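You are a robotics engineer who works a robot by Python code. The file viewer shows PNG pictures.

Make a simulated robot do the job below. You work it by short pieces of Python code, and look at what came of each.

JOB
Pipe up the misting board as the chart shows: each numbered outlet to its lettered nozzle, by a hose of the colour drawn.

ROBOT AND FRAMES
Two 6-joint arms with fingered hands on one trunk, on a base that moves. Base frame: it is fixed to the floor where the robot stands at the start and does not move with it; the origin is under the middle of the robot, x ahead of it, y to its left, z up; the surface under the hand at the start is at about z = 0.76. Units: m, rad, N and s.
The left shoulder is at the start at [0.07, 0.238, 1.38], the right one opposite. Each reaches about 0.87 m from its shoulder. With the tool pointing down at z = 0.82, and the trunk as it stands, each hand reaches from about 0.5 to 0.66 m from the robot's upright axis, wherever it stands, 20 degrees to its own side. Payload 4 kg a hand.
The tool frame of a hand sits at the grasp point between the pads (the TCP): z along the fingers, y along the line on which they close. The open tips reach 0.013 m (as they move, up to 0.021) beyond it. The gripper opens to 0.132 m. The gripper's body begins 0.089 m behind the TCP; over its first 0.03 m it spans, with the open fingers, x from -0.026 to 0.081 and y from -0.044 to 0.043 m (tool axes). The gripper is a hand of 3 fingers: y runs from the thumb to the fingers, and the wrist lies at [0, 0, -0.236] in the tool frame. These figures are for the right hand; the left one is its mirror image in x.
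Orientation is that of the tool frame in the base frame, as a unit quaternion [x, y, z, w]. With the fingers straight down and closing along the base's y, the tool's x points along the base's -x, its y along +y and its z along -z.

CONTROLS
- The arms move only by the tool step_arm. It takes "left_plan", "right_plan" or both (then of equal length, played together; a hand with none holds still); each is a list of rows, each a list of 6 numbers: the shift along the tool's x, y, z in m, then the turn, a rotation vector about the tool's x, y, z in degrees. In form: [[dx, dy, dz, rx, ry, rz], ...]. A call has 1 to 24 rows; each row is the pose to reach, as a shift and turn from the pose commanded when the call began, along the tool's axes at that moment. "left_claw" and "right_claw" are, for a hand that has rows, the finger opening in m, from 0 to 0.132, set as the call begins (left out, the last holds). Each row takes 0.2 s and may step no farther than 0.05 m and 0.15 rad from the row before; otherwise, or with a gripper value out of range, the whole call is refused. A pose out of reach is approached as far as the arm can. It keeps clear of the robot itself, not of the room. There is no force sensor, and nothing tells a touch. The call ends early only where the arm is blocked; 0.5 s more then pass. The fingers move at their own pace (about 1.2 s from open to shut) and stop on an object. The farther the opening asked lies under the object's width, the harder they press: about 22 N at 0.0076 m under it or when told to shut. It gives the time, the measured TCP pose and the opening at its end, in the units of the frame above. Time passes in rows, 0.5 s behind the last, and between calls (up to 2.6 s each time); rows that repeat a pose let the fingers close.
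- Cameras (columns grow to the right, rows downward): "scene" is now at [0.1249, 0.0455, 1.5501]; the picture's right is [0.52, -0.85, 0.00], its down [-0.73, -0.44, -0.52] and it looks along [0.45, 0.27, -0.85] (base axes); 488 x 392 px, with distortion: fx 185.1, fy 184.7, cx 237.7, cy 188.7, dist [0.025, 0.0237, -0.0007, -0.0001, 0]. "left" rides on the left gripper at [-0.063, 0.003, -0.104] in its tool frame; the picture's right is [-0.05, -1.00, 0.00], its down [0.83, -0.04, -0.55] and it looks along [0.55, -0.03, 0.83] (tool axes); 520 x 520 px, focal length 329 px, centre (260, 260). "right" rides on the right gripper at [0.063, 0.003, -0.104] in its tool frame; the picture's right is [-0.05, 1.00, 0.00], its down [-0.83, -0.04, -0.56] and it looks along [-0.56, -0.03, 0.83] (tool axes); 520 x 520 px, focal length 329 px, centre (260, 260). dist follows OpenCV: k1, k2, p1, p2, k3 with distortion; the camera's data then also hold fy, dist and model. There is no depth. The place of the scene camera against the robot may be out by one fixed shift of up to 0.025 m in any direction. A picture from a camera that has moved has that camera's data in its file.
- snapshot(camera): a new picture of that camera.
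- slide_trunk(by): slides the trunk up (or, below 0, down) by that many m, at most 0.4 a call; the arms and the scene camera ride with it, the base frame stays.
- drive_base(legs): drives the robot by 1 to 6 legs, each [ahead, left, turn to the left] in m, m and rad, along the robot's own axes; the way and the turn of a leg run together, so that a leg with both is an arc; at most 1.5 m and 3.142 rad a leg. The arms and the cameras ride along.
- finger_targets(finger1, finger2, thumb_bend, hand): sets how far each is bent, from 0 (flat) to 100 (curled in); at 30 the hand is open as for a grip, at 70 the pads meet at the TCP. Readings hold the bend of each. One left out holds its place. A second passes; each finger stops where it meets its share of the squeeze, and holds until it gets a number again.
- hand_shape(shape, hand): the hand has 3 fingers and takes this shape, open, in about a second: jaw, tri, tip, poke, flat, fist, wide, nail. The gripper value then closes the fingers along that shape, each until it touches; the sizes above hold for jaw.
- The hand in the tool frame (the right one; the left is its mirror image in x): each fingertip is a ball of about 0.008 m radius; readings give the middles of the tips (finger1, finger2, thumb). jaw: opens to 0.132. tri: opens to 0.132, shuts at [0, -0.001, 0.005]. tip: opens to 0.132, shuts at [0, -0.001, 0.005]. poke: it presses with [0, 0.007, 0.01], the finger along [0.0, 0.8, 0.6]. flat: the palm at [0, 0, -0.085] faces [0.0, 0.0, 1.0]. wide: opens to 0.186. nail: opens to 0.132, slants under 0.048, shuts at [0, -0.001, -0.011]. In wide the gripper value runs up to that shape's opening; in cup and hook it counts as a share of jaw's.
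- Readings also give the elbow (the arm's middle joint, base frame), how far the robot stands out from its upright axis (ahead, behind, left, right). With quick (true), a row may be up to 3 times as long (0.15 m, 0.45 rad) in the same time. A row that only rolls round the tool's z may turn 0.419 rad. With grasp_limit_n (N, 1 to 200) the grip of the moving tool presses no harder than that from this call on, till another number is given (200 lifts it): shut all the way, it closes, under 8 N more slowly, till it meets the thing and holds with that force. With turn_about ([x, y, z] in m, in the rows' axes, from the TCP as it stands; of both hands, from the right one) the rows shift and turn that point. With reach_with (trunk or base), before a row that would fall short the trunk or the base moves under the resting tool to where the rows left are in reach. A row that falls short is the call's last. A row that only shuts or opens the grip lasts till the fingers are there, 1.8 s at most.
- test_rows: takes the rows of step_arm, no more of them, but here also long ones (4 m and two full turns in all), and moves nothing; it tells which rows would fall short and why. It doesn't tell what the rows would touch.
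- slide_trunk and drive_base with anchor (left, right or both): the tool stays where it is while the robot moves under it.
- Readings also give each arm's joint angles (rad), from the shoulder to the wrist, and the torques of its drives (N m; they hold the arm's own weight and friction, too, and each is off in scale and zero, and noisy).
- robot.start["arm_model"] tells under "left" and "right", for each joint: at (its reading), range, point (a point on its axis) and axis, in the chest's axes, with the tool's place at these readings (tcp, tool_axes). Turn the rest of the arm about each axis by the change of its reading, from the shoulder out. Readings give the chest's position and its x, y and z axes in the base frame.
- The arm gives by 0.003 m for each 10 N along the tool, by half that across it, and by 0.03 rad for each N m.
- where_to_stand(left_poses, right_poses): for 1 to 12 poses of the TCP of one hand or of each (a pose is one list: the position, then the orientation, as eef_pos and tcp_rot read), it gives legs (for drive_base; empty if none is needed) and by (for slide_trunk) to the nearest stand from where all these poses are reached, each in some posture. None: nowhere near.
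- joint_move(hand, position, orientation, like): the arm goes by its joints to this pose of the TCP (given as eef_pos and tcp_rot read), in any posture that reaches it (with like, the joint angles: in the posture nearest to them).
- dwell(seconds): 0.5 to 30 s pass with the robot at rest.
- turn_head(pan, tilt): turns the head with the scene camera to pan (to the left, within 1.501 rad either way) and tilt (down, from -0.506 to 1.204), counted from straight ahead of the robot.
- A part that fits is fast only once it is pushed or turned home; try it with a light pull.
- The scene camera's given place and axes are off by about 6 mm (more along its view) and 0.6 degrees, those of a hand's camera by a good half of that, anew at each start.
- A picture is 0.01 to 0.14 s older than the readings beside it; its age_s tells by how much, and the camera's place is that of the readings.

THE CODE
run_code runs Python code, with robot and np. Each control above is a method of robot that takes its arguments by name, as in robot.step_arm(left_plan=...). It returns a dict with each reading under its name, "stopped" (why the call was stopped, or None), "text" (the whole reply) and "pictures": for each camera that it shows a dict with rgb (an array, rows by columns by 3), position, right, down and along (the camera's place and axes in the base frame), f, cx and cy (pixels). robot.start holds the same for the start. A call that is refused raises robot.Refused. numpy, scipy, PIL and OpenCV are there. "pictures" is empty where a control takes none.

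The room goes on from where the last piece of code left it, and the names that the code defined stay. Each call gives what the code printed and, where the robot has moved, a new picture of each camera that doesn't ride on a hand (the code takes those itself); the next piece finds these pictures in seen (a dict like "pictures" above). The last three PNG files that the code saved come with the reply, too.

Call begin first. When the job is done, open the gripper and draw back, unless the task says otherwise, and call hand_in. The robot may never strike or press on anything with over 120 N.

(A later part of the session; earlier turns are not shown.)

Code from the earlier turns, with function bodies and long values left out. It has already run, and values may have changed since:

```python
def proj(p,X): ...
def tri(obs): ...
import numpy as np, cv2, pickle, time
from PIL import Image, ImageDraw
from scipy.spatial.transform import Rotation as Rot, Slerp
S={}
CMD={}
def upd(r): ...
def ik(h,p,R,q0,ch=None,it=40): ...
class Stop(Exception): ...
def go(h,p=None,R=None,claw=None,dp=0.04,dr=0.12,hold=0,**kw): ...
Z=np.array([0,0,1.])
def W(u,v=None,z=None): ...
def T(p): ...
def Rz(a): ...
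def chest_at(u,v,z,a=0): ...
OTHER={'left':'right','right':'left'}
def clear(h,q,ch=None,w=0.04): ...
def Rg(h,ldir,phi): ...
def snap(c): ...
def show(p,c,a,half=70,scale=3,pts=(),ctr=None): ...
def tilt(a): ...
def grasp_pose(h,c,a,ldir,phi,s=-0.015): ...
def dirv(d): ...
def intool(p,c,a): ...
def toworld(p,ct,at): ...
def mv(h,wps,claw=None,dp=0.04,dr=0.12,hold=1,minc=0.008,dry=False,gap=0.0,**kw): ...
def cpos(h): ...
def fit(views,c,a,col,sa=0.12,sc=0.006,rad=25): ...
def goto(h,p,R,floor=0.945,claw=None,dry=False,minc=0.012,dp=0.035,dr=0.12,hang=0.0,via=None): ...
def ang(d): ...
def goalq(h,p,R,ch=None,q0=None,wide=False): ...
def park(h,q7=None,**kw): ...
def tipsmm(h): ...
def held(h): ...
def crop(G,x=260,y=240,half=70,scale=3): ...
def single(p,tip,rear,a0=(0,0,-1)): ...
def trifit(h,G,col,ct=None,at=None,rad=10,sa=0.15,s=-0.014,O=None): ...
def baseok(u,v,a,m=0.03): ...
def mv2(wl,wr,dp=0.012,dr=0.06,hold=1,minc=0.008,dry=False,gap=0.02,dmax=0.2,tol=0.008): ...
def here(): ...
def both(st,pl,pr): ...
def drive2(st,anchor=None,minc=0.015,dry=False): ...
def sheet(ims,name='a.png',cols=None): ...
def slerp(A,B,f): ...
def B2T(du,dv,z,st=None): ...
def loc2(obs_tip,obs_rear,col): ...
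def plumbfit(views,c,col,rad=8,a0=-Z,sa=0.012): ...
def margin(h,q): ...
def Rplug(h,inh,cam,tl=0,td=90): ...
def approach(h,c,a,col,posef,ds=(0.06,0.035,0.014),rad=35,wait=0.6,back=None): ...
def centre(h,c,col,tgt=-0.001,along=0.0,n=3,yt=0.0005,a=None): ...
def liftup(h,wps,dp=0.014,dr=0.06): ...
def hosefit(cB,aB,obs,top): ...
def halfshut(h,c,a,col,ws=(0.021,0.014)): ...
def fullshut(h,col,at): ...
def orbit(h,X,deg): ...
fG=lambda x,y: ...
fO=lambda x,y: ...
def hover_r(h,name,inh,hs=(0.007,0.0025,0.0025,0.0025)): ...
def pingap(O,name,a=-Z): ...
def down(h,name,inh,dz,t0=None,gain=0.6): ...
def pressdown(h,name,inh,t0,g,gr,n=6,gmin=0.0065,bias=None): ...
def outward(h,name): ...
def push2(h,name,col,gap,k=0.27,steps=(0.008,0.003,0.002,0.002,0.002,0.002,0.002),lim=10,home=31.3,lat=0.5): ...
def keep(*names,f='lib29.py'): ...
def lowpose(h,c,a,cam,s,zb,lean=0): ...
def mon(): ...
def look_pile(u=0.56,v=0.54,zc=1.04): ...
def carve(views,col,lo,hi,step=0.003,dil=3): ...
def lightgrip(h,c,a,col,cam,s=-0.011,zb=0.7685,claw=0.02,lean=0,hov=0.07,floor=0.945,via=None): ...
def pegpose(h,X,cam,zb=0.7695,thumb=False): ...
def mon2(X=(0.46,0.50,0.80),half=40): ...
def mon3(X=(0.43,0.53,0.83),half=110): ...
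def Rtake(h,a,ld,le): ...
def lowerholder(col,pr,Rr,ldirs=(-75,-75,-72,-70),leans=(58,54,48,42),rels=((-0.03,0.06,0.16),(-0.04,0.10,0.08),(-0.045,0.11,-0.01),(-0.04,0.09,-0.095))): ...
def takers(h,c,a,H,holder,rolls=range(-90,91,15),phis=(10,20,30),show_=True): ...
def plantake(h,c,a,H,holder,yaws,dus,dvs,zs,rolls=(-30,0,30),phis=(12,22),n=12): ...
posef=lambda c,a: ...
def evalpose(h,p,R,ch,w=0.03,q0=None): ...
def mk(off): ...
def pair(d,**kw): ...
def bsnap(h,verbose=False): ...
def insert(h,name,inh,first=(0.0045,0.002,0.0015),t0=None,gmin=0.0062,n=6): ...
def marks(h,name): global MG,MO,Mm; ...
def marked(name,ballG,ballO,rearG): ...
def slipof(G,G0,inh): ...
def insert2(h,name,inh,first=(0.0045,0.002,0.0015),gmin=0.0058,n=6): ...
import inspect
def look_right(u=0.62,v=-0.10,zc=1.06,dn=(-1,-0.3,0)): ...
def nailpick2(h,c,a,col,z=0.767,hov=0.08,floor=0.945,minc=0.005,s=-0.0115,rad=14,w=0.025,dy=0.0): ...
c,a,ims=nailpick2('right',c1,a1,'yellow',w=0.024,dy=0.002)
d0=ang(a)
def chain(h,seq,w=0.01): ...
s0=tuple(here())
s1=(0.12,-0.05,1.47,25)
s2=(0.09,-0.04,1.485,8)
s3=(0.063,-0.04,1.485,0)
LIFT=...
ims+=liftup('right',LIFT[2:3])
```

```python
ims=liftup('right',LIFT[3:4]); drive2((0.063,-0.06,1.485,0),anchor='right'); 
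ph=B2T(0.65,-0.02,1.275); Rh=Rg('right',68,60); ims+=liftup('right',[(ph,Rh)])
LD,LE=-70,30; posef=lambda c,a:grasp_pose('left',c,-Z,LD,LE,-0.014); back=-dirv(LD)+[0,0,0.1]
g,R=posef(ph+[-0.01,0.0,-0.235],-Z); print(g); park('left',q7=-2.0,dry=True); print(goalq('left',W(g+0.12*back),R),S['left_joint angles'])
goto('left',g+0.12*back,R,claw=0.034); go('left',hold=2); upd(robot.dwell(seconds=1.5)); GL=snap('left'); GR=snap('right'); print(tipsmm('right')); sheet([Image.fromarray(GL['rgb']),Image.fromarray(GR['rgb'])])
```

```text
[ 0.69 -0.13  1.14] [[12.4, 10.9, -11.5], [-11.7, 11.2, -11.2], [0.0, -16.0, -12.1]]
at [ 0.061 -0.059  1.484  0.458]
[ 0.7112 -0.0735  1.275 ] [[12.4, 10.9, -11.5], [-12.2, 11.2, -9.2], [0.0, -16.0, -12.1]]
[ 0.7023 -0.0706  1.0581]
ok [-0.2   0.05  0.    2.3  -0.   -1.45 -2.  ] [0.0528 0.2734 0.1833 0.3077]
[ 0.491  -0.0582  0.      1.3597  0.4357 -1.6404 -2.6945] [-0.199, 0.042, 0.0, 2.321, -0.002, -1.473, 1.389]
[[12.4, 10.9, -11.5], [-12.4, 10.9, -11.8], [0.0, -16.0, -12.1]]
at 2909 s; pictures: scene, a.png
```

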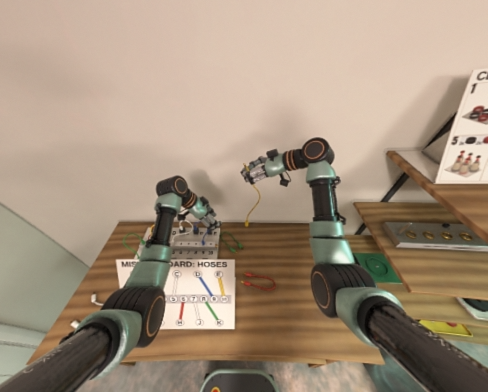

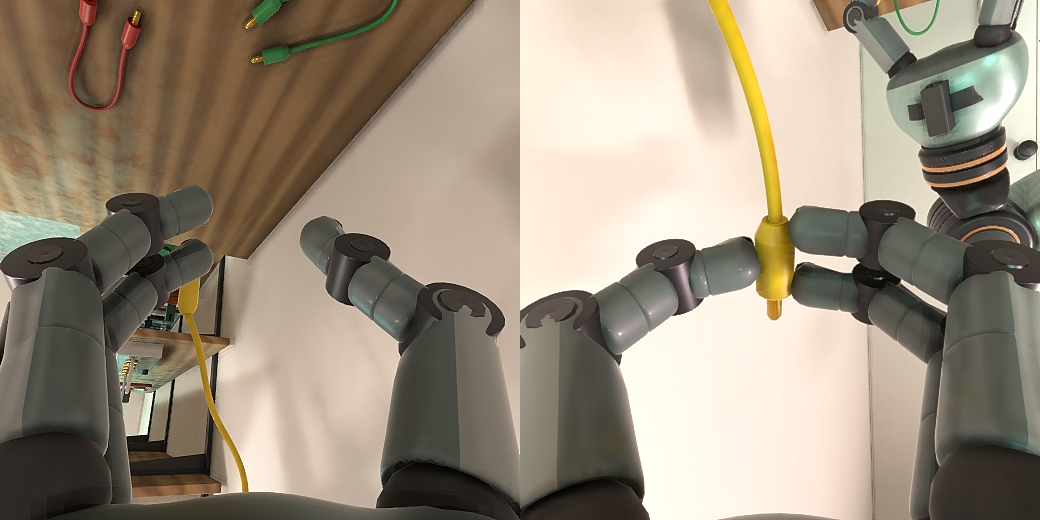

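```python
P=snap('scene'); X=tri([(P,247,223),(GL,189,295)]) if False else None
mv('left',[(cpos('left')+[-0.04,-0.025,0.01],None)],dp=0.02,hold=3); upd(robot.dwell(seconds=1.0)); GL2=snap('left'); P=snap('scene')
sheet([Image.fromarray(GL2['rgb']).resize((780,780)),crop(P,250,205,39,10)]); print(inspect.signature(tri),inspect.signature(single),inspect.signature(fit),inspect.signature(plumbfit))
```

```text
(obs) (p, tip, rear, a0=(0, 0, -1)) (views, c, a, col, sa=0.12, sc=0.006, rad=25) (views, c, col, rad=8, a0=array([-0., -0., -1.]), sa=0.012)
at 2912 s; pictures: scene, a.png
```

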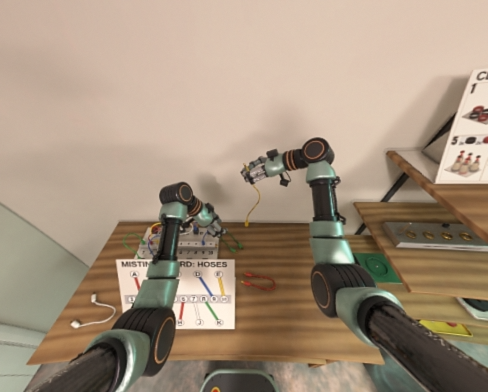

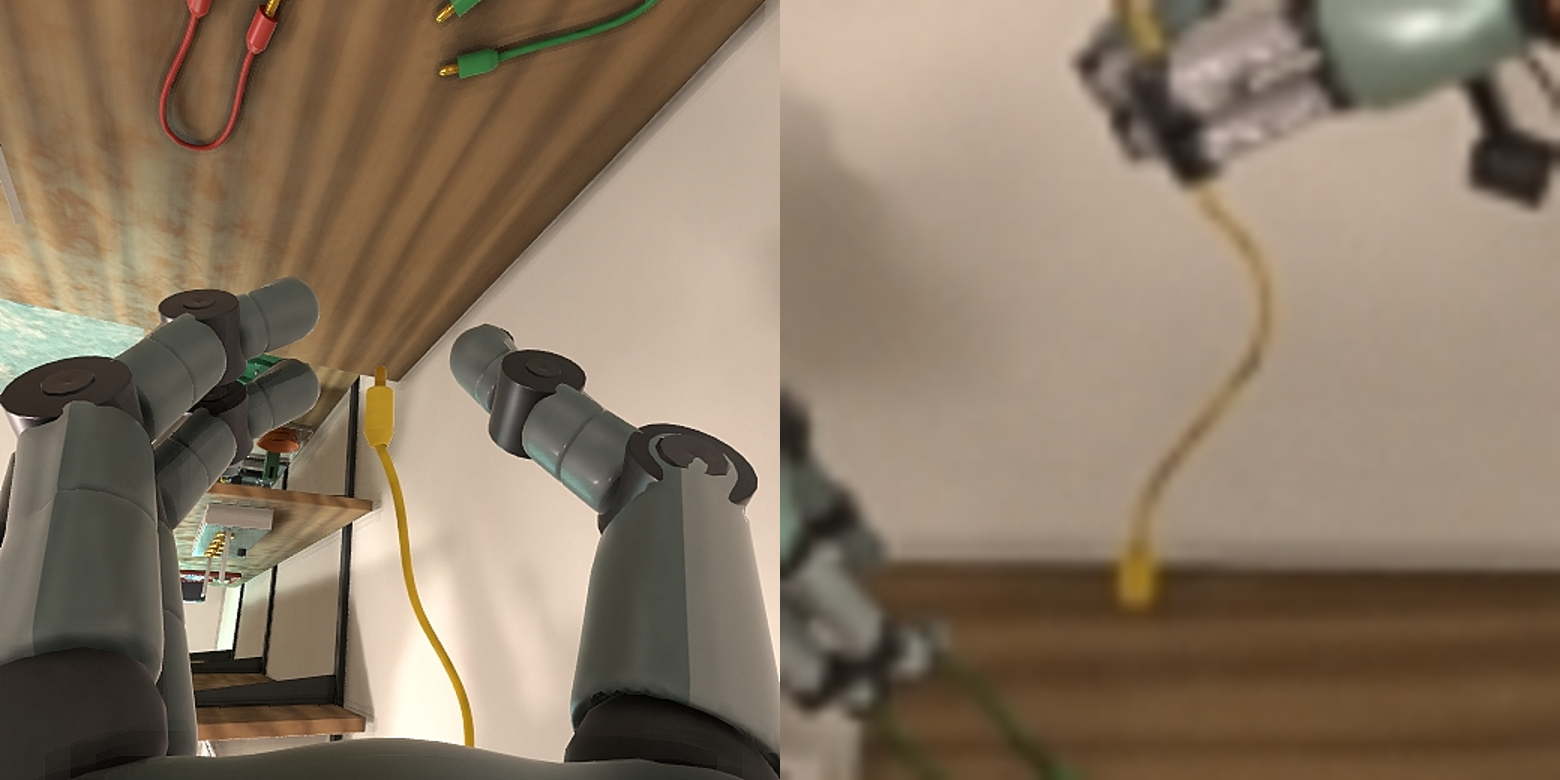

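```python
X=tri([(GL2,252.3,276.5),(P,246.2,223.3)]); print(X)
X=X[0] if isinstance(X,tuple) else X
c,a,info=plumbfit([GL2],T(X)+[0,0,-0.012],'yellow',rad=6); print(c,a,info['score'],c-ph)
c_,a_,info=fit([GL2],c,a,'yellow',rad=0,sa=0.2); print(c_,a_,info['score'])
for ld,le in ((-70,30),(-72,33),(-76,35),(-66,33)):
    both(tuple(np.round(here(),3).tolist()),grasp_pose('left',c,-Z,ld,le,-0.014),(ph,Rh))
sheet([show(GL2,c,a,50,5)])
```

```text
(array([0.6745, 0.0876, 1.0478]), [array([9.7, 8.6]), array([0.1, 2.4])])
[ 0.6634 -0.0877  1.032 ] [ 0.0006  0.0005 -1.    ] 41.9 [-0.0478 -0.0142 -0.243 ]
[ 0.6636 -0.088   1.0318] [-0.003   0.0303 -0.9995] 45.2
(0.061, -0.058, 1.485, 0.458) True L ([0.55, -0.33, 0.0, 1.13, 0.18, -1.45, -2.66], -0.02, 0.1, 'chart') R ([0.66, -0.08, 0.0, 1.46, 0.85, -1.55, -2.47], 0.27, 0.125, 'wall') gap 0.051 d 0.23
(0.061, -0.058, 1.485, 0.458) True L ([0.54, -0.31, 0.0, 1.13, 0.26, -1.44, -2.71], 0.01, 0.099, 'chart') R ([0.66, -0.08, 0.0, 1.46, 0.85, -1.55, -2.47], 0.27, 0.125, 'wall') gap 0.064 d 0.23
(0.061, -0.058, 1.485, 0.458) True L ([0.57, -0.28, 0.0, 1.08, 0.34, -1.45, -2.78], 0.04, 0.098, 'chart') R ([0.66, -0.08, 0.0, 1.46, 0.85, -1.55, -2.47], 0.27, 0.125, 'wall') gap 0.072 d 0.23
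(0.061, -0.058, 1.485, 0.458) True L ([0.5, -0.33, 0.0, 1.19, 0.21, -1.41, -2.62], -0.03, 0.099, 'chart') R ([0.66, -0.08, 0.0, 1.46, 0.85, -1.55, -2.47], 0.27, 0.125, 'wall') gap 0.064 d 0.23
at 2912 s; pictures: a.png
```

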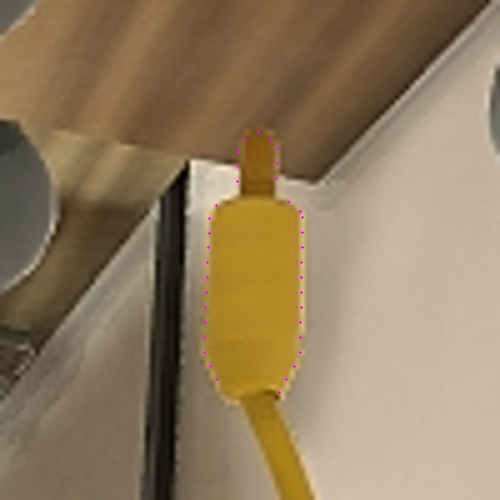

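```python
for dd in ([0,0.03,0],[0,0.045,0],[0.01,0.06,0],[-0.01,0.05,-0.01]):
  dd=np.array(dd)
  for ld,le in ((-72,33),(-75,35)):
    print(dd,ld,le,end=' '); both(tuple(np.round(here(),3).tolist()),grasp_pose('left',c+dd,-Z,ld,le,-0.014),(ph+dd,Rh))
```

```text
[0.   0.03 0.  ] -72 33 (0.061, -0.058, 1.485, 0.458) True L ([0.53, -0.25, 0.0, 1.17, 0.31, -1.48, -2.73], 0.06, 0.095, 'chart') R ([0.67, -0.15, 0.0, 1.45, 0.78, -1.53, -2.47], 0.19, 0.125, 'wall') gap 0.064 d 0.23
[0.   0.03 0.  ] -75 35 (0.061, -0.058, 1.485, 0.458) True L ([0.54, -0.22, 0.0, 1.14, 0.38, -1.48, -2.79], 0.09, 0.095, 'chart') R ([0.67, -0.15, 0.0, 1.45, 0.78, -1.53, -2.47], 0.19, 0.125, 'wall') gap 0.072 d 0.23
[0.    0.045 0.   ] -72 33 (0.061, -0.058, 1.485, 0.458) True L ([0.52, -0.22, 0.0, 1.19, 0.34, -1.49, -2.73], 0.09, 0.095, 'chart') R ([0.67, -0.19, 0.0, 1.44, 0.74, -1.52, -2.47], 0.16, 0.125, 'wall') gap 0.064 d 0.23
[0.    0.045 0.   ] -75 35 (0.061, -0.058, 1.485, 0.458) True L ([0.54, -0.19, 0.0, 1.16, 0.41, -1.49, -2.79], 0.12, 0.095, 'chart') R ([0.67, -0.19, 0.0, 1.44, 0.74, -1.52, -2.47], 0.16, 0.125, 'wall') gap 0.072 d 0.23
[0.01 0.06 0.  ] -72 33 (0.061, -0.058, 1.485, 0.458) True L ([0.56, -0.18, 0.0, 1.15, 0.38, -1.49, -2.75], 0.14, 0.103, 'chart') R ([0.7, -0.22, 0.0, 1.37, 0.71, -1.49, -2.49], 0.14, 0.115, 'wall') gap 0.063 d 0.23
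[0.01 0.06 0.  ] -75 35 (0.061, -0.058, 1.485, 0.458) True L ([0.57, -0.16, 0.0, 1.11, 0.44, -1.49, -2.81], 0.16, 0.103, 'chart') R ([0.7, -0.22, 0.0, 1.37, 0.71, -1.49, -2.49], 0.14, 0.115, 'wall') gap 0.071 d 0.23
[-0.01  0.05 -0.01] -72 33 (0.061, -0.058, 1.485, 0.458) True L ([0.48, -0.21, 0.0, 1.22, 0.35, -1.49, -2.75], 0.09, 0.081, 'chart') R ([0.62, -0.21, 0.0, 1.47, 0.72, -1.52, -2.48], 0.13, 0.135, 'wall') gap 0.063 d 0.23
[-0.01  0.05 -0.01] -75 35 (0.061, -0.058, 1.485, 0.458) True L ([0.5, -0.19, 0.0, 1.19, 0.41, -1.49, -2.8], 0.11, 0.081, 'chart') R ([0.62, -0.21, 0.0, 1.47, 0.72, -1.52, -2.48], 0.13, 0.135, 'wall') gap 0.071 d 0.23
at 2912 s; pictures: none, as the robot has not moved
```

```python
dd=np.array([0.01,0.055,0]); LD,LE=-75,35; back=-dirv(LD)+[0,0,0.1]; PLUMB=True; posef=lambda c,a:grasp_pose('left',c,-Z,LD,LE,-0.014)
g,R=posef(c+dd,-Z)
mv2([(g+0.085*back,R)],[(ph+dd,Rh)],dp=0.005,hold=2,dmax=0.4); ph=ph+dd; upd(robot.dwell(seconds=3.0))
c,a,views,ims=approach('left',c+dd,-Z,'yellow',posef,back=back,ds=(0.055,0.028,0.010),rad=35)
print(tipsmm('right')); sheet(ims+[Image.fromarray(views[-1]['rgb']).resize((390,390))])
```

```text
d 0.055 [ 0.673  -0.0295  1.0323] [ 0.  0. -1.] 53.7 in tool [40.  -0.5 33. ] [-0.58 -0.    0.82]
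d 0.028 [ 0.6722 -0.0283  1.0321] [ 0.  0. -1.] 60.3 in tool [19.3 -1.7 17.8] [-0.58 -0.    0.82]
d 0.01 [ 0.6746 -0.0274  1.0328] [-0. -0. -1.] 69.5 in tool [7.5 0.7 6.4] [-0.57  0.    0.82]
[[12.3, 10.9, -11.4], [-12.3, 11.0, -11.0], [-0.2, -15.2, -12.4]]
at 2924 s; pictures: scene, a.png
```

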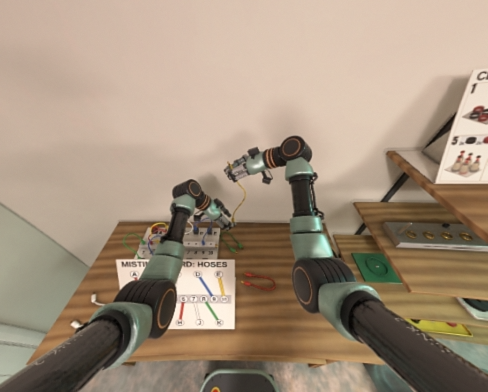

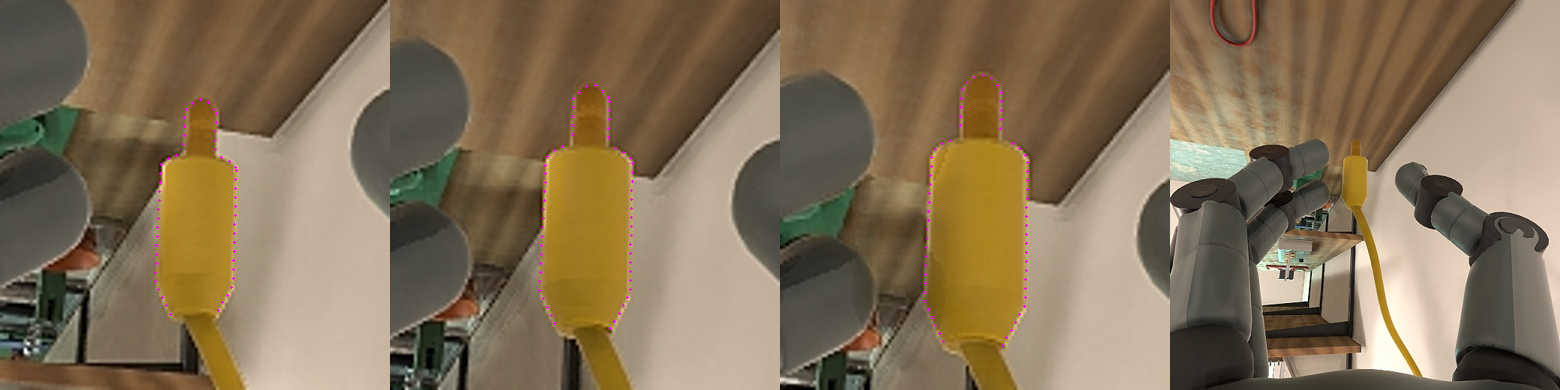

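```python
c,a,O,ok=centre('left',c,'yellow',n=4,along=0.001,tgt=-0.0012); ims=[show(O,c,a,65,3)]
if ok:
    ims+=halfshut('left',c,a,'yellow')
sheet(ims,cols=4); print(ok,tipsmm('right'))
```

```text
[ 0.6747 -0.0275  1.0327] off [7.7 0.7 6.5] across 10.0 along 0.9 [-0.58  0.    0.82] 69.2
[ 0.6734 -0.0257  1.0344] off [-1.7  1.4 -2.9] across -3.0 along -1.4 [-0.58 -0.    0.82] 77.0
[ 0.6731 -0.0273  1.0329] off [-0.8  0.2  0.9] across -0.1 along 1.2 [-0.58 -0.    0.82] 81.9
[ 0.6734 -0.027   1.0333] off [-1.5  0.3  0.2] across -1.1 along 1.1 [-0.58 -0.    0.81] 82.5
0.021 [[-11.8, 17.6, 5.0], [12.3, 18.3, 4.8], [0.1, -18.1, 4.1]] across -2.2 along 0.3 y 0.1 [-0.6  -0.01  0.8 ] 69.3
0.014 [[-12.4, 12.7, 4.8], [12.1, 12.9, 6.0], [-0.4, -14.0, 3.4]] across -1.1 along 2.2 y -1.6 [-0.59  0.01  0.8 ] 51.2
True [[12.3, 10.9, -11.4], [-12.3, 11.0, -11.0], [-0.2, -15.2, -12.4]]
at 2933 s; pictures: scene, a.png
```

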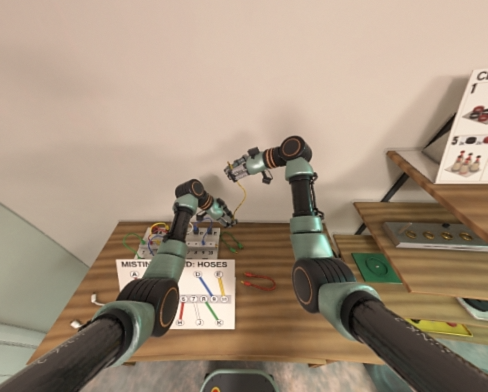

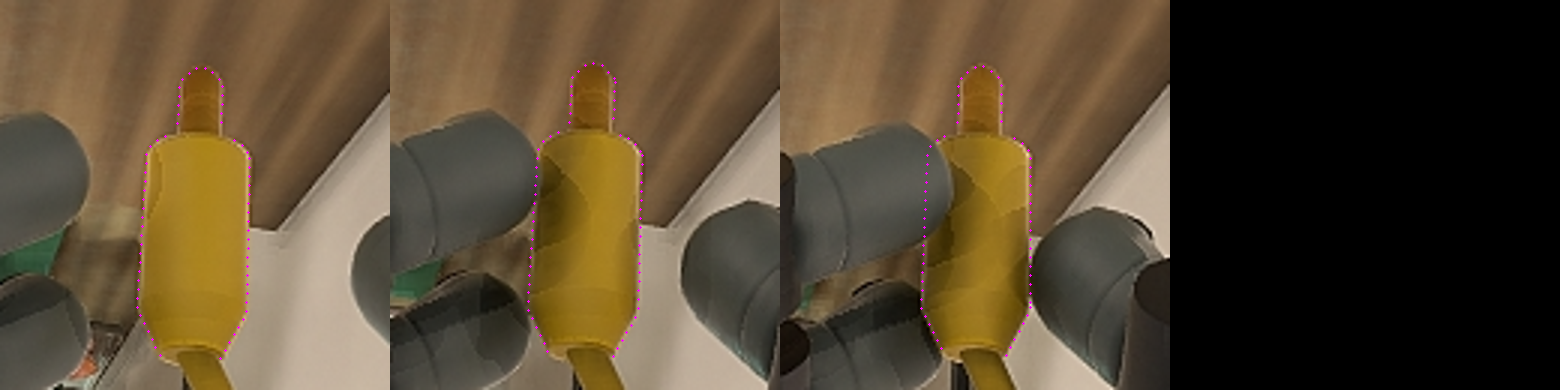

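```python
inhL,ims=fullshut('left','yellow',[-0.4,-0.05,1]); sheet(ims); print(inhL)
```

```text
0.0105 [[-12.1, 14.8, 6.2], [12.5, 14.1, 6.2], [-0.4, -14.6, 4.2]] 0.0121
0.0055 [[-12.2, 8.8, 4.6], [12.2, 11.0, 5.3], [0.0, -12.2, 2.5]] 0.008
{'n': [46], 'med': 0.3, 'score': 31.2, 's': -0.0151, 'ct': array([-6.6, -0. , 18. ]), 'at': array([-0.436, -0.053,  0.899])}
(array([-0.0066, -0.    ,  0.018 ]), array([-0.4357, -0.0532,  0.8985]))
at 2936 s; pictures: scene, a.png
```

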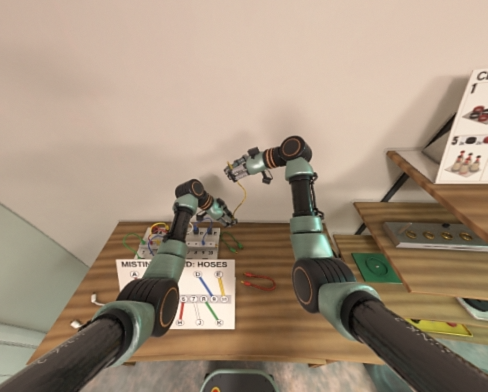

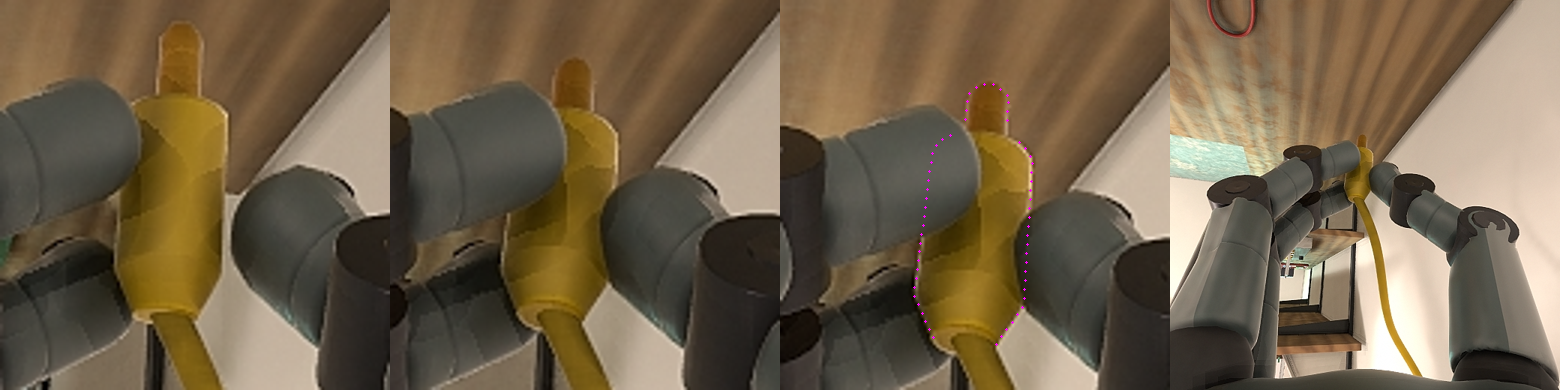

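```python
def lowerholder2(hn,inh,col,pt,Rt,ldirs=(75,75,72,70),leans=(58,54,48,42),rels=((-0.03,-0.06,0.16),(-0.04,-0.10,0.08),(-0.045,-0.11,-0.01),(-0.04,-0.09,-0.095)),dry=False):
    """hn: the nail hand; the other hand goes to pt,Rt"""
    ht=OTHER[hn]; p0=cpos(ht); R0=CMD[ht][1]; fs=[(0.2,0.25,0.15),(0.6,0.6,0.5),(0.9,0.9,0.85),(1,1,1)]; m=1 if hn=='right' else -1
    wt=[(p0+(pt-p0)*np.array(f),slerp(R0,Rt,f[2])) for f in fs]; wn=[(w[0]+np.array(r)*[1,m,1],Rg(hn,ld*m,le)) for w,r,ld,le in zip(wt,rels,ldirs,leans)]
    wl,wr=(wt,wn) if hn=='right' else (wn,wt)
    if not mv2(wl,wr,dry=True,dmax=0.24): raise Stop('plan')
    if dry: return
    ims=[]
    for a_,b_ in zip(wl,wr):
        mv2([a_],[b_],dp=0.012,dr=0.05,hold=0,dmax=0.24); G=snap(ht); ims.append(Image.fromarray(snap(hn)['rgb']).resize((390,390))); info=trifit(ht,G,col,*inh,rad=0)[2]; print(info['score'],info['ct'],info['at'],round(held(ht),4),round(held(hn),4))
        if held(hn)<0.021 or held(ht)<0.017: sheet(ims); raise Stop('grip')
    return ims
pl=B2T(0.68,0.085,1.16); Rl=Rplug('left',inhL,106,10,-140); print(cpos('left'),cpos('right'),pl)
ims=lowerholder2('right',inhL,'yellow',pl,Rl); P=snap('scene'); sheet(ims+[crop(P,235,200,50,3.9)],cols=3)
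```

```text
[ 0.675  -0.0246  1.0537] [ 0.7212 -0.0185  1.275 ] [0.7407 0.032  1.16  ]
left err 0.0000 margin 0.17 clear 0.092 wall q [ 0.84 -0.14  0.    1.09  0.23 -1.7  -2.75]
right err 0.0000 margin 0.14 clear 0.122 wall q [ 0.57 -0.18  0.    1.1   0.51 -1.37 -2.74]
gap 0.078 max dist 0.217 rows 25
39.1 [-6.9 -0.3 17.9] [-0.455 -0.055  0.889] 0.0232 0.0261
33.6 [-7.   0.1 17.7] [-0.467 -0.055  0.883] 0.0232 0.0261
36.6 [-7.3  0.3 17.3] [-0.494 -0.05   0.868] 0.0232 0.0261
42.3 [-7.3  0.2 17.7] [-0.486 -0.038  0.873] 0.0234 0.0261
at 2943 s; pictures: scene, a.png
```

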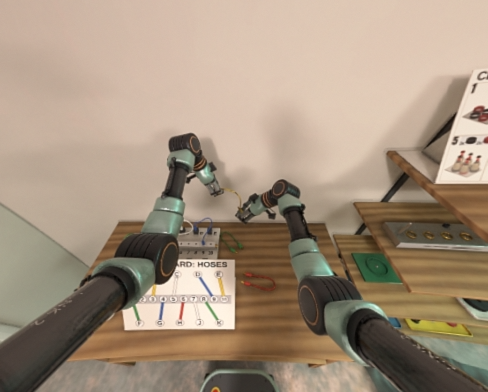

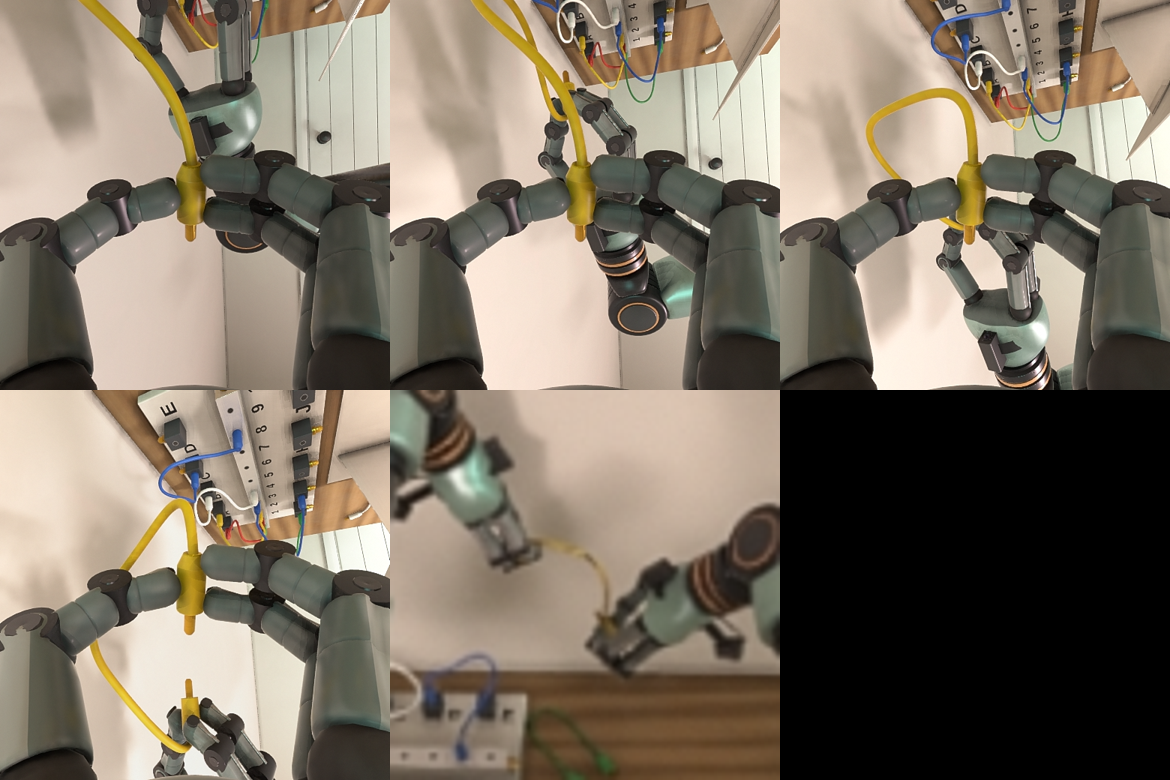

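```python
go('right',claw=0.05,hold=2,grasp_limit_n=20); G0=snap('right')
LD,LE=66,35; back=-dirv(LD)+[0,0,0.1]; posef=lambda c,a:grasp_pose('right',c,-Z,LD,LE,-0.014)
g,R=posef(pl+[-0.02,-0.07,-0.16],-Z); mv('right',[(cpos('right')+[-0.015,-0.04,0.0],None),(g+0.085*back,R)],dp=0.015,dr=0.06,hold=0)
upd(robot.hand_shape(shape='jaw',hand='right')); go('right',claw=0.05,hold=2); upd(robot.dwell(seconds=1.5))
GL=snap('left'); GR=snap('right'); print(trifit('left',GL,'yellow',*inhL)[2],tipsmm('left')); sheet([Image.fromarray(G0['rgb']),Image.fromarray(GL['rgb']),Image.fromarray(GR['rgb'])])
```

```text
{'n': [49], 'med': 0.28, 'score': 36.1, 's': -0.0146, 'ct': array([-6.9,  1.1, 17.3]), 'at': array([-0.477,  0.039,  0.878])} [[-12.2, 8.4, 5.3], [11.5, 11.1, 6.2], [-0.9, -12.9, 5.8]]
at 2952 s; pictures: scene, a.png
```

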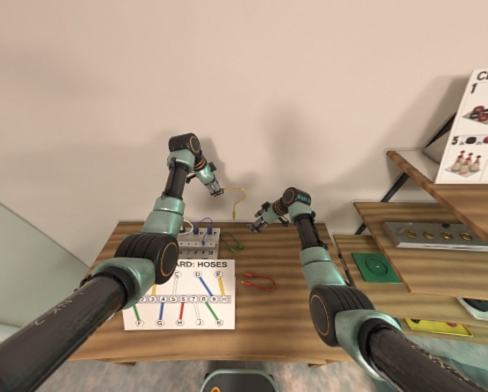

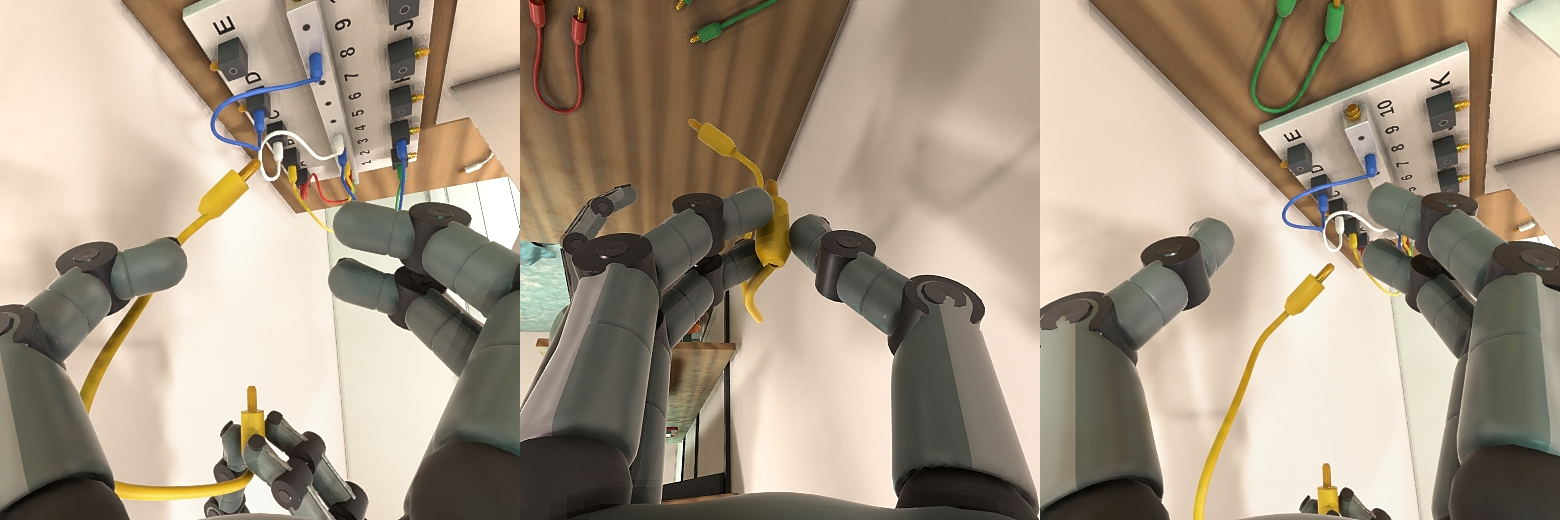

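```python
inhL=intool(GL,*trifit('left',GL,'yellow',*inhL)[:2])
cB,aB,i=loc2([(GL,170,120),(GR,293,265)],[(GL,217,153),(GR,249,312)],'yellow'); print(cB,cB-pl,aB,tilt(aB),i['score'])
cB,aB,i=fit([GL,GR],cB,aB,'yellow',rad=0,sa=0.3,sc=0.01); print(cB,cB-pl,aB,tilt(aB),i['score'])
cA,aA=toworld(GL,*inhL); top=cA-0.028*aA; print('top',top-pl)
P=snap('scene')
HB=hosefit(cB,aB,[(GL,[(222,158),(235,170),(243,186),(227,295),(233,312),(241,321),(232,290)]),(GR,[(240,320),(217,345),(205,380),(185,430),(168,475),(160,515)]),(P,[(236,207),(242,199),(246,193),(240,188),(230,188)])],top); print((HB[::3]-pl).round(3))
ims=[]
for p in (GL,GR,P):
    im=Image.fromarray(p['rgb']); d=ImageDraw.Draw(im)
    for x,y in proj(p,np.array([W(b) for b in HB])): d.ellipse([x-1,y-1,x+1,y+1],fill=(255,0,255))
    ims.append(im)
NEG7=True; o=takers('right',cB,aB,HB,(pl,Rl)); sheet([show(GL,cB,aB,50,5),show(GR,cB,aB,50,5)]+ims,cols=3)
```

```text
[ 0.7188 -0.0299  1.0101] [-0.022  -0.0618 -0.1499] [-0.7785  0.0017 -0.6276] (np.float64(51.1), np.float64(180.0)) 110.9
[ 0.7188 -0.0298  1.0101] [-0.022  -0.0618 -0.1499] [-0.7783  0.0025 -0.6279] (np.float64(51.1), np.float64(180.0)) 111.1
top [ 0.0018 -0.004   0.0085]
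hose res [ 0.9  2.7  2.9  1.5  1.2  0.9  1.6  0.1  2.   1.6  2.4  0.6  1.4  1.1  2.4  3.8  2.   1.6 -0.2  0.7 -3.4  2.3 -0.2 -2.1 -0.3  0.1]
[[-0.    -0.062 -0.132]
 [ 0.014 -0.065 -0.115]
 [ 0.025 -0.074 -0.093]
 [ 0.032 -0.083 -0.067]
 [ 0.035 -0.09  -0.042]
 [ 0.033 -0.092 -0.019]
 [ 0.027 -0.085 -0.002]
 [ 0.016 -0.065  0.007]
 [-0.001 -0.029  0.005]]
at 2952 s; pictures: a.png
```

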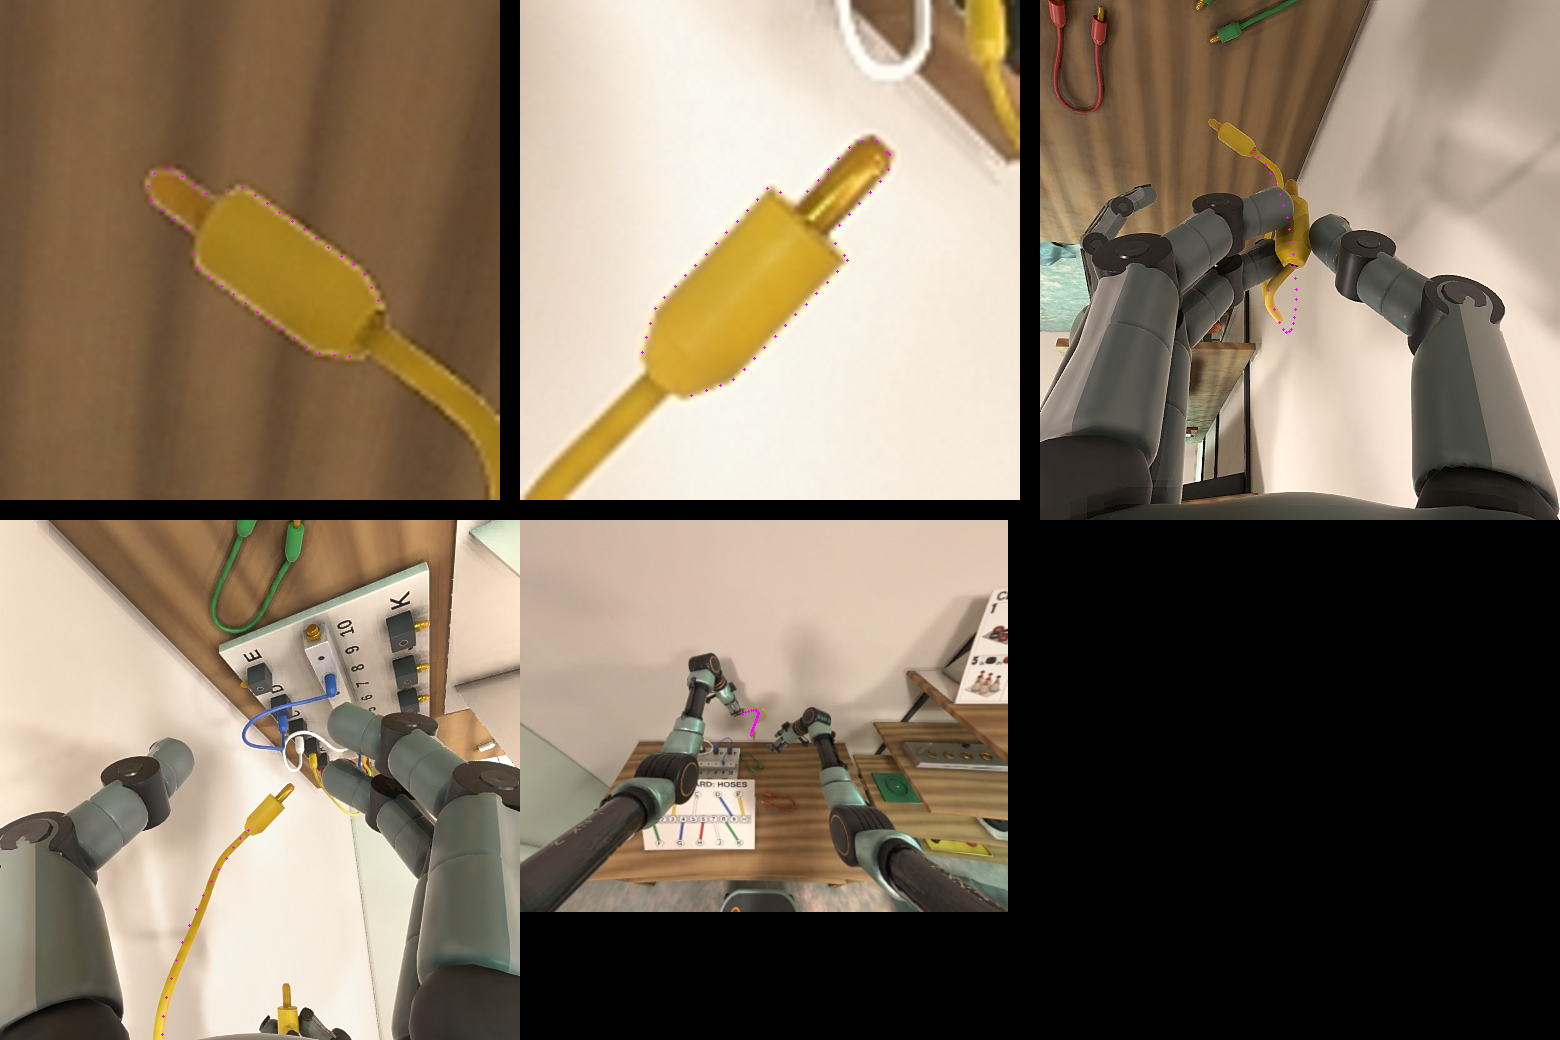

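```python
NEG7=False
def rotT(ax,deg): return Rot.from_rotvec(W(np.array(ax,float))*np.radians(deg)).as_matrix()
print(W(np.array([1.,0,0])),W(np.zeros(3)))
for th in (25,45,65):
    R2=rotT(dirv(100),-th)@Rl; print(th,T(R2[:,2]).round(2),T(R2@inhL[1]).round(2),end=' '); mv('left',[(pl+[0.0,0.02,0.02],R2)],dry=True)
```

```text
[0.9646 0.2638 0.    ] [0. 0. 0.]
25 [ 0.56 -0.27 -0.78] [ 0.44  0.2  -0.88] left err 0.0000 margin 0.08 clear 0.098 wall armgap 0.172 q [ 0.54 -0.18  0.    1.57  0.09 -1.49 -2.92]
45 [ 0.8  -0.22 -0.56] [ 0.71  0.25 -0.66] left err 0.0296 margin 0.00 clear 0.098 wall armgap 0.168 q [ 0.31 -0.24  0.    1.73  0.04 -1.1  -3.  ]
65 [ 0.94 -0.2  -0.27] [ 0.89  0.28 -0.37] left err 0.1071 margin -0.01 clear 0.099 wall armgap 0.155 q [ 0.14 -0.26  0.    1.72  0.15 -0.62 -3.  ]
at 2952 s; pictures: none, as the robot has not moved
```

```python
ch=chest_at(*here()[:3],np.radians(here()[3])); q0=np.array(S['left_joint angles'],float)
for yaw in (0,15,30):
  for th in (25,45,65):
    for dp_ in ([0.0,0.02,0.02],[0.02,0.05,0.03]):
        R2=Rz(yaw)@rotT(dirv(100),-th)@Rl; q,er=ik('left',W(pl+dp_),R2,q0,ch); print(yaw,th,dp_,T(R2[:,2]).round(2),'err %.3f marg %.2f'%(er,margin('left',q)),q.round(2),round(min(clear('left',q,ch,0.01).values()),3))
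```

```text
0 25 [0.0, 0.02, 0.02] [ 0.56 -0.27 -0.78] err 0.000 marg 0.08 [ 0.56 -0.19  0.    1.54  0.09 -1.47 -2.92] 0.115
0 25 [0.02, 0.05, 0.03] [ 0.56 -0.27 -0.78] err 0.000 marg 0.08 [ 0.63 -0.1   0.    1.46  0.18 -1.47 -2.92] 0.095
0 45 [0.0, 0.02, 0.02] [ 0.8  -0.22 -0.56] err 0.030 marg 0.00 [ 0.33 -0.25  0.    1.7   0.03 -1.09 -3.  ] 0.118
0 45 [0.02, 0.05, 0.03] [ 0.8  -0.22 -0.56] err 0.021 marg 0.00 [ 0.4  -0.14  0.    1.65  0.12 -1.11 -3.  ] 0.098
0 65 [0.0, 0.02, 0.02] [ 0.94 -0.2  -0.27] err 0.108 marg -0.01 [ 0.16 -0.27  0.    1.7   0.15 -0.61 -3.  ] 0.121
0 65 [0.02, 0.05, 0.03] [ 0.94 -0.2  -0.27] err 0.092 marg 0.00 [ 0.23 -0.16  0.    1.66  0.21 -0.64 -3.  ] 0.101
15 25 [0.0, 0.02, 0.02] [ 0.61 -0.11 -0.78] err 0.000 marg 0.01 [ 0.52 -0.3   0.    1.56 -0.18 -1.42 -2.7 ] 0.117
15 25 [0.02, 0.05, 0.03] [ 0.61 -0.11 -0.78] err 0.000 marg 0.13 [ 0.59 -0.2   0.    1.5  -0.08 -1.43 -2.69] 0.097
15 45 [0.0, 0.02, 0.02] [ 0.83 -0.01 -0.56] err 0.008 marg -0.14 [ 0.3  -0.4   0.    1.68 -0.36 -1.   -2.86] 0.118
15 45 [0.02, 0.05, 0.03] [ 0.83 -0.01 -0.56] err 0.000 marg -0.03 [ 0.38 -0.3   0.    1.65 -0.27 -1.05 -2.83] 0.099
15 65 [0.0, 0.02, 0.02] [ 0.96  0.05 -0.27] err 0.025 marg -0.14 [ 0.14 -0.4   0.    1.65 -0.48 -0.49 -2.91] 0.121
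15 65 [0.02, 0.05, 0.03] [ 0.96  0.05 -0.27] err 0.000 marg -0.09 [ 0.22 -0.34  0.    1.63 -0.4  -0.55 -2.89] 0.102
30 25 [0.0, 0.02, 0.02] [ 0.62  0.05 -0.78] err 0.000 marg -0.09 [ 0.52 -0.4   0.    1.52 -0.45 -1.38 -2.45] 0.119
30 25 [0.02, 0.05, 0.03] [ 0.62  0.05 -0.78] err 0.000 marg 0.03 [ 0.59 -0.3   0.    1.48 -0.35 -1.41 -2.44] 0.099
30 45 [0.0, 0.02, 0.02] [ 0.8   0.2  -0.56] err 0.083 marg -0.14 [ 0.32 -0.4   0.    1.6  -0.78 -0.97 -2.52] 0.118
30 45 [0.02, 0.05, 0.03] [ 0.8   0.2  -0.56] err 0.019 marg -0.13 [ 0.4  -0.4   0.    1.56 -0.67 -1.01 -2.51] 0.099
30 65 [0.0, 0.02, 0.02] [ 0.91  0.3  -0.27] err 0.094 marg -0.14 [ 0.19 -0.4   0.    1.53 -1.22 -0.54 -2.27] 0.122
30 65 [0.02, 0.05, 0.03] [ 0.91  0.3  -0.27] err 0.042 marg -0.14 [ 0.26 -0.4   0.    1.51 -1.08 -0.59 -2.31] 0.102
at 2952 s; pictures: none, as the robot has not moved
```

```python
mv('right',[(cpos('right')+[-0.01,-0.06,0.0],None)],dp=0.02,hold=0)
drive2((0.063,-0.15,1.485,0),anchor='both'); ims=[]; Rl0=Rl
for yaw,th,dp_ in ((8,22,[0.01,0.01,0.02]),(15,45,[0.015,0.02,0.03])):
    R2=Rz(yaw)@rotT(dirv(100),-th)@Rl0; mv('left',[(pl+dp_,R2)],dp=0.006,dr=0.04,hold=2); upd(robot.dwell(seconds=1.0)); GL=snap('left'); GR=snap('right'); print(trifit('left',GL,'yellow',*inhL,rad=0)[2],tipsmm('left'))
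    ims+=[Image.fromarray(GL['rgb']),Image.fromarray(GR['rgb'])]
sheet(ims,cols=2)
```

```text
at [ 0.062 -0.157  1.484  0.344]
{'n': [50], 'med': 0.2, 'score': 42.6, 's': -0.0148, 'ct': array([-6.8,  1.1, 17.6]), 'at': array([-0.461,  0.064,  0.885])} [[-12.2, 8.4, 5.3], [11.5, 11.1, 6.2], [-0.5, -14.2, 5.2]]
{'n': [49], 'med': 0.19, 'score': 39.6, 's': -0.0148, 'ct': array([-6.7,  1.4, 17.6]), 'at': array([-0.458,  0.089,  0.885])} [[-12.2, 8.4, 5.3], [11.5, 11.1, 6.2], [-0.5, -14.2, 5.2]]
at 2964 s; pictures: scene, a.png
```

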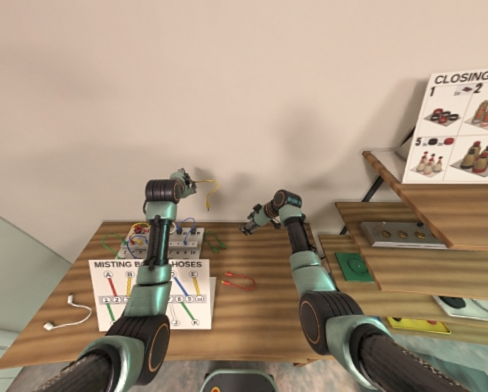

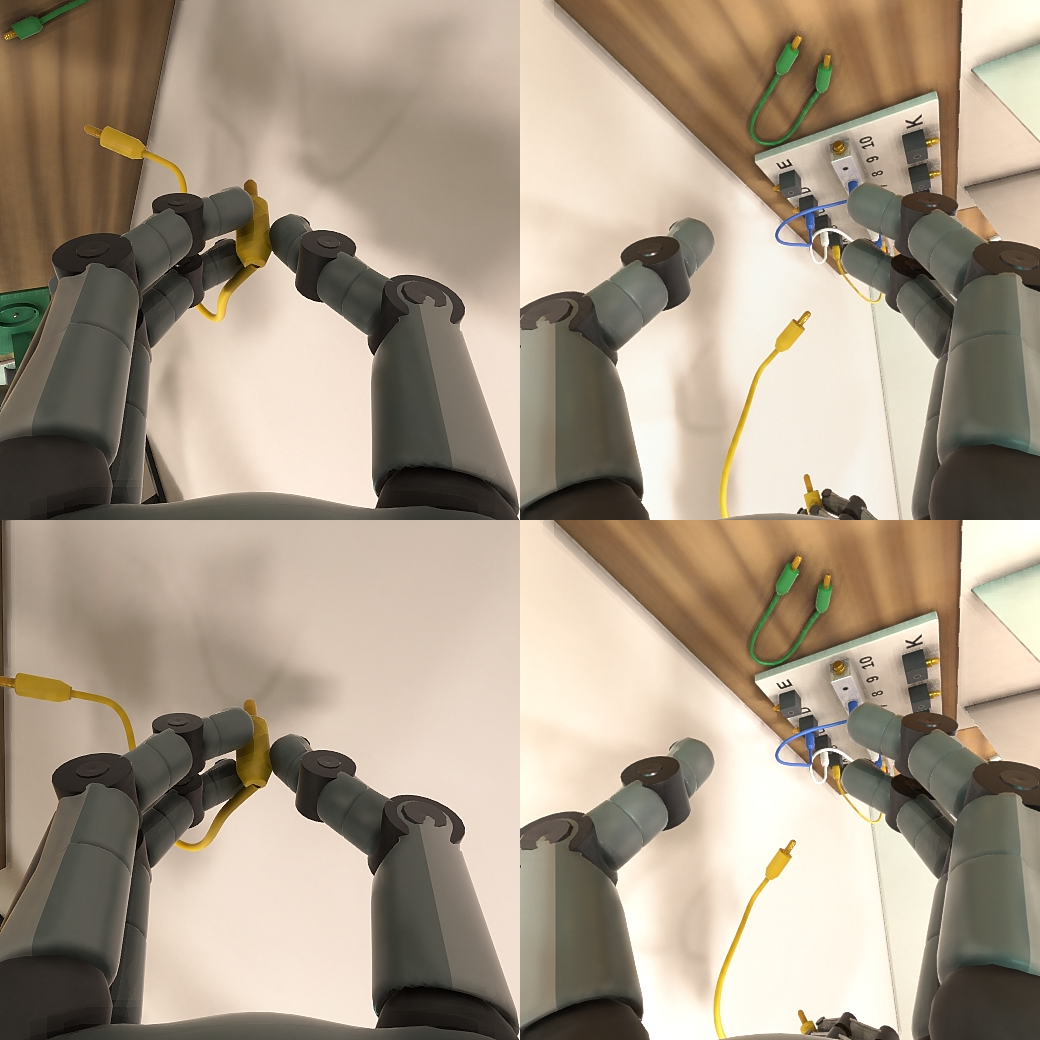

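```python
pl2=cpos('left'); Rl2=CMD['left'][1]
cB,aB,i=loc2([(GL,-4,161),(GR,274,321)],[(GL,71,173),(GR,249,360)],'yellow'); print(cB,cB-pl2,aB,tilt(aB),i['score'])
P=snap('scene'); sheet([show(GR,cB,aB,50,5),crop(P,195,190,35,7)])
```

```text
[ 0.7552 -0.0026  1.0287] [-0.0006 -0.0546 -0.1613] [-0.6995 -0.1158 -0.7052] (np.float64(45.2), np.float64(-171.0)) 107.0
at 2964 s; pictures: a.png
```

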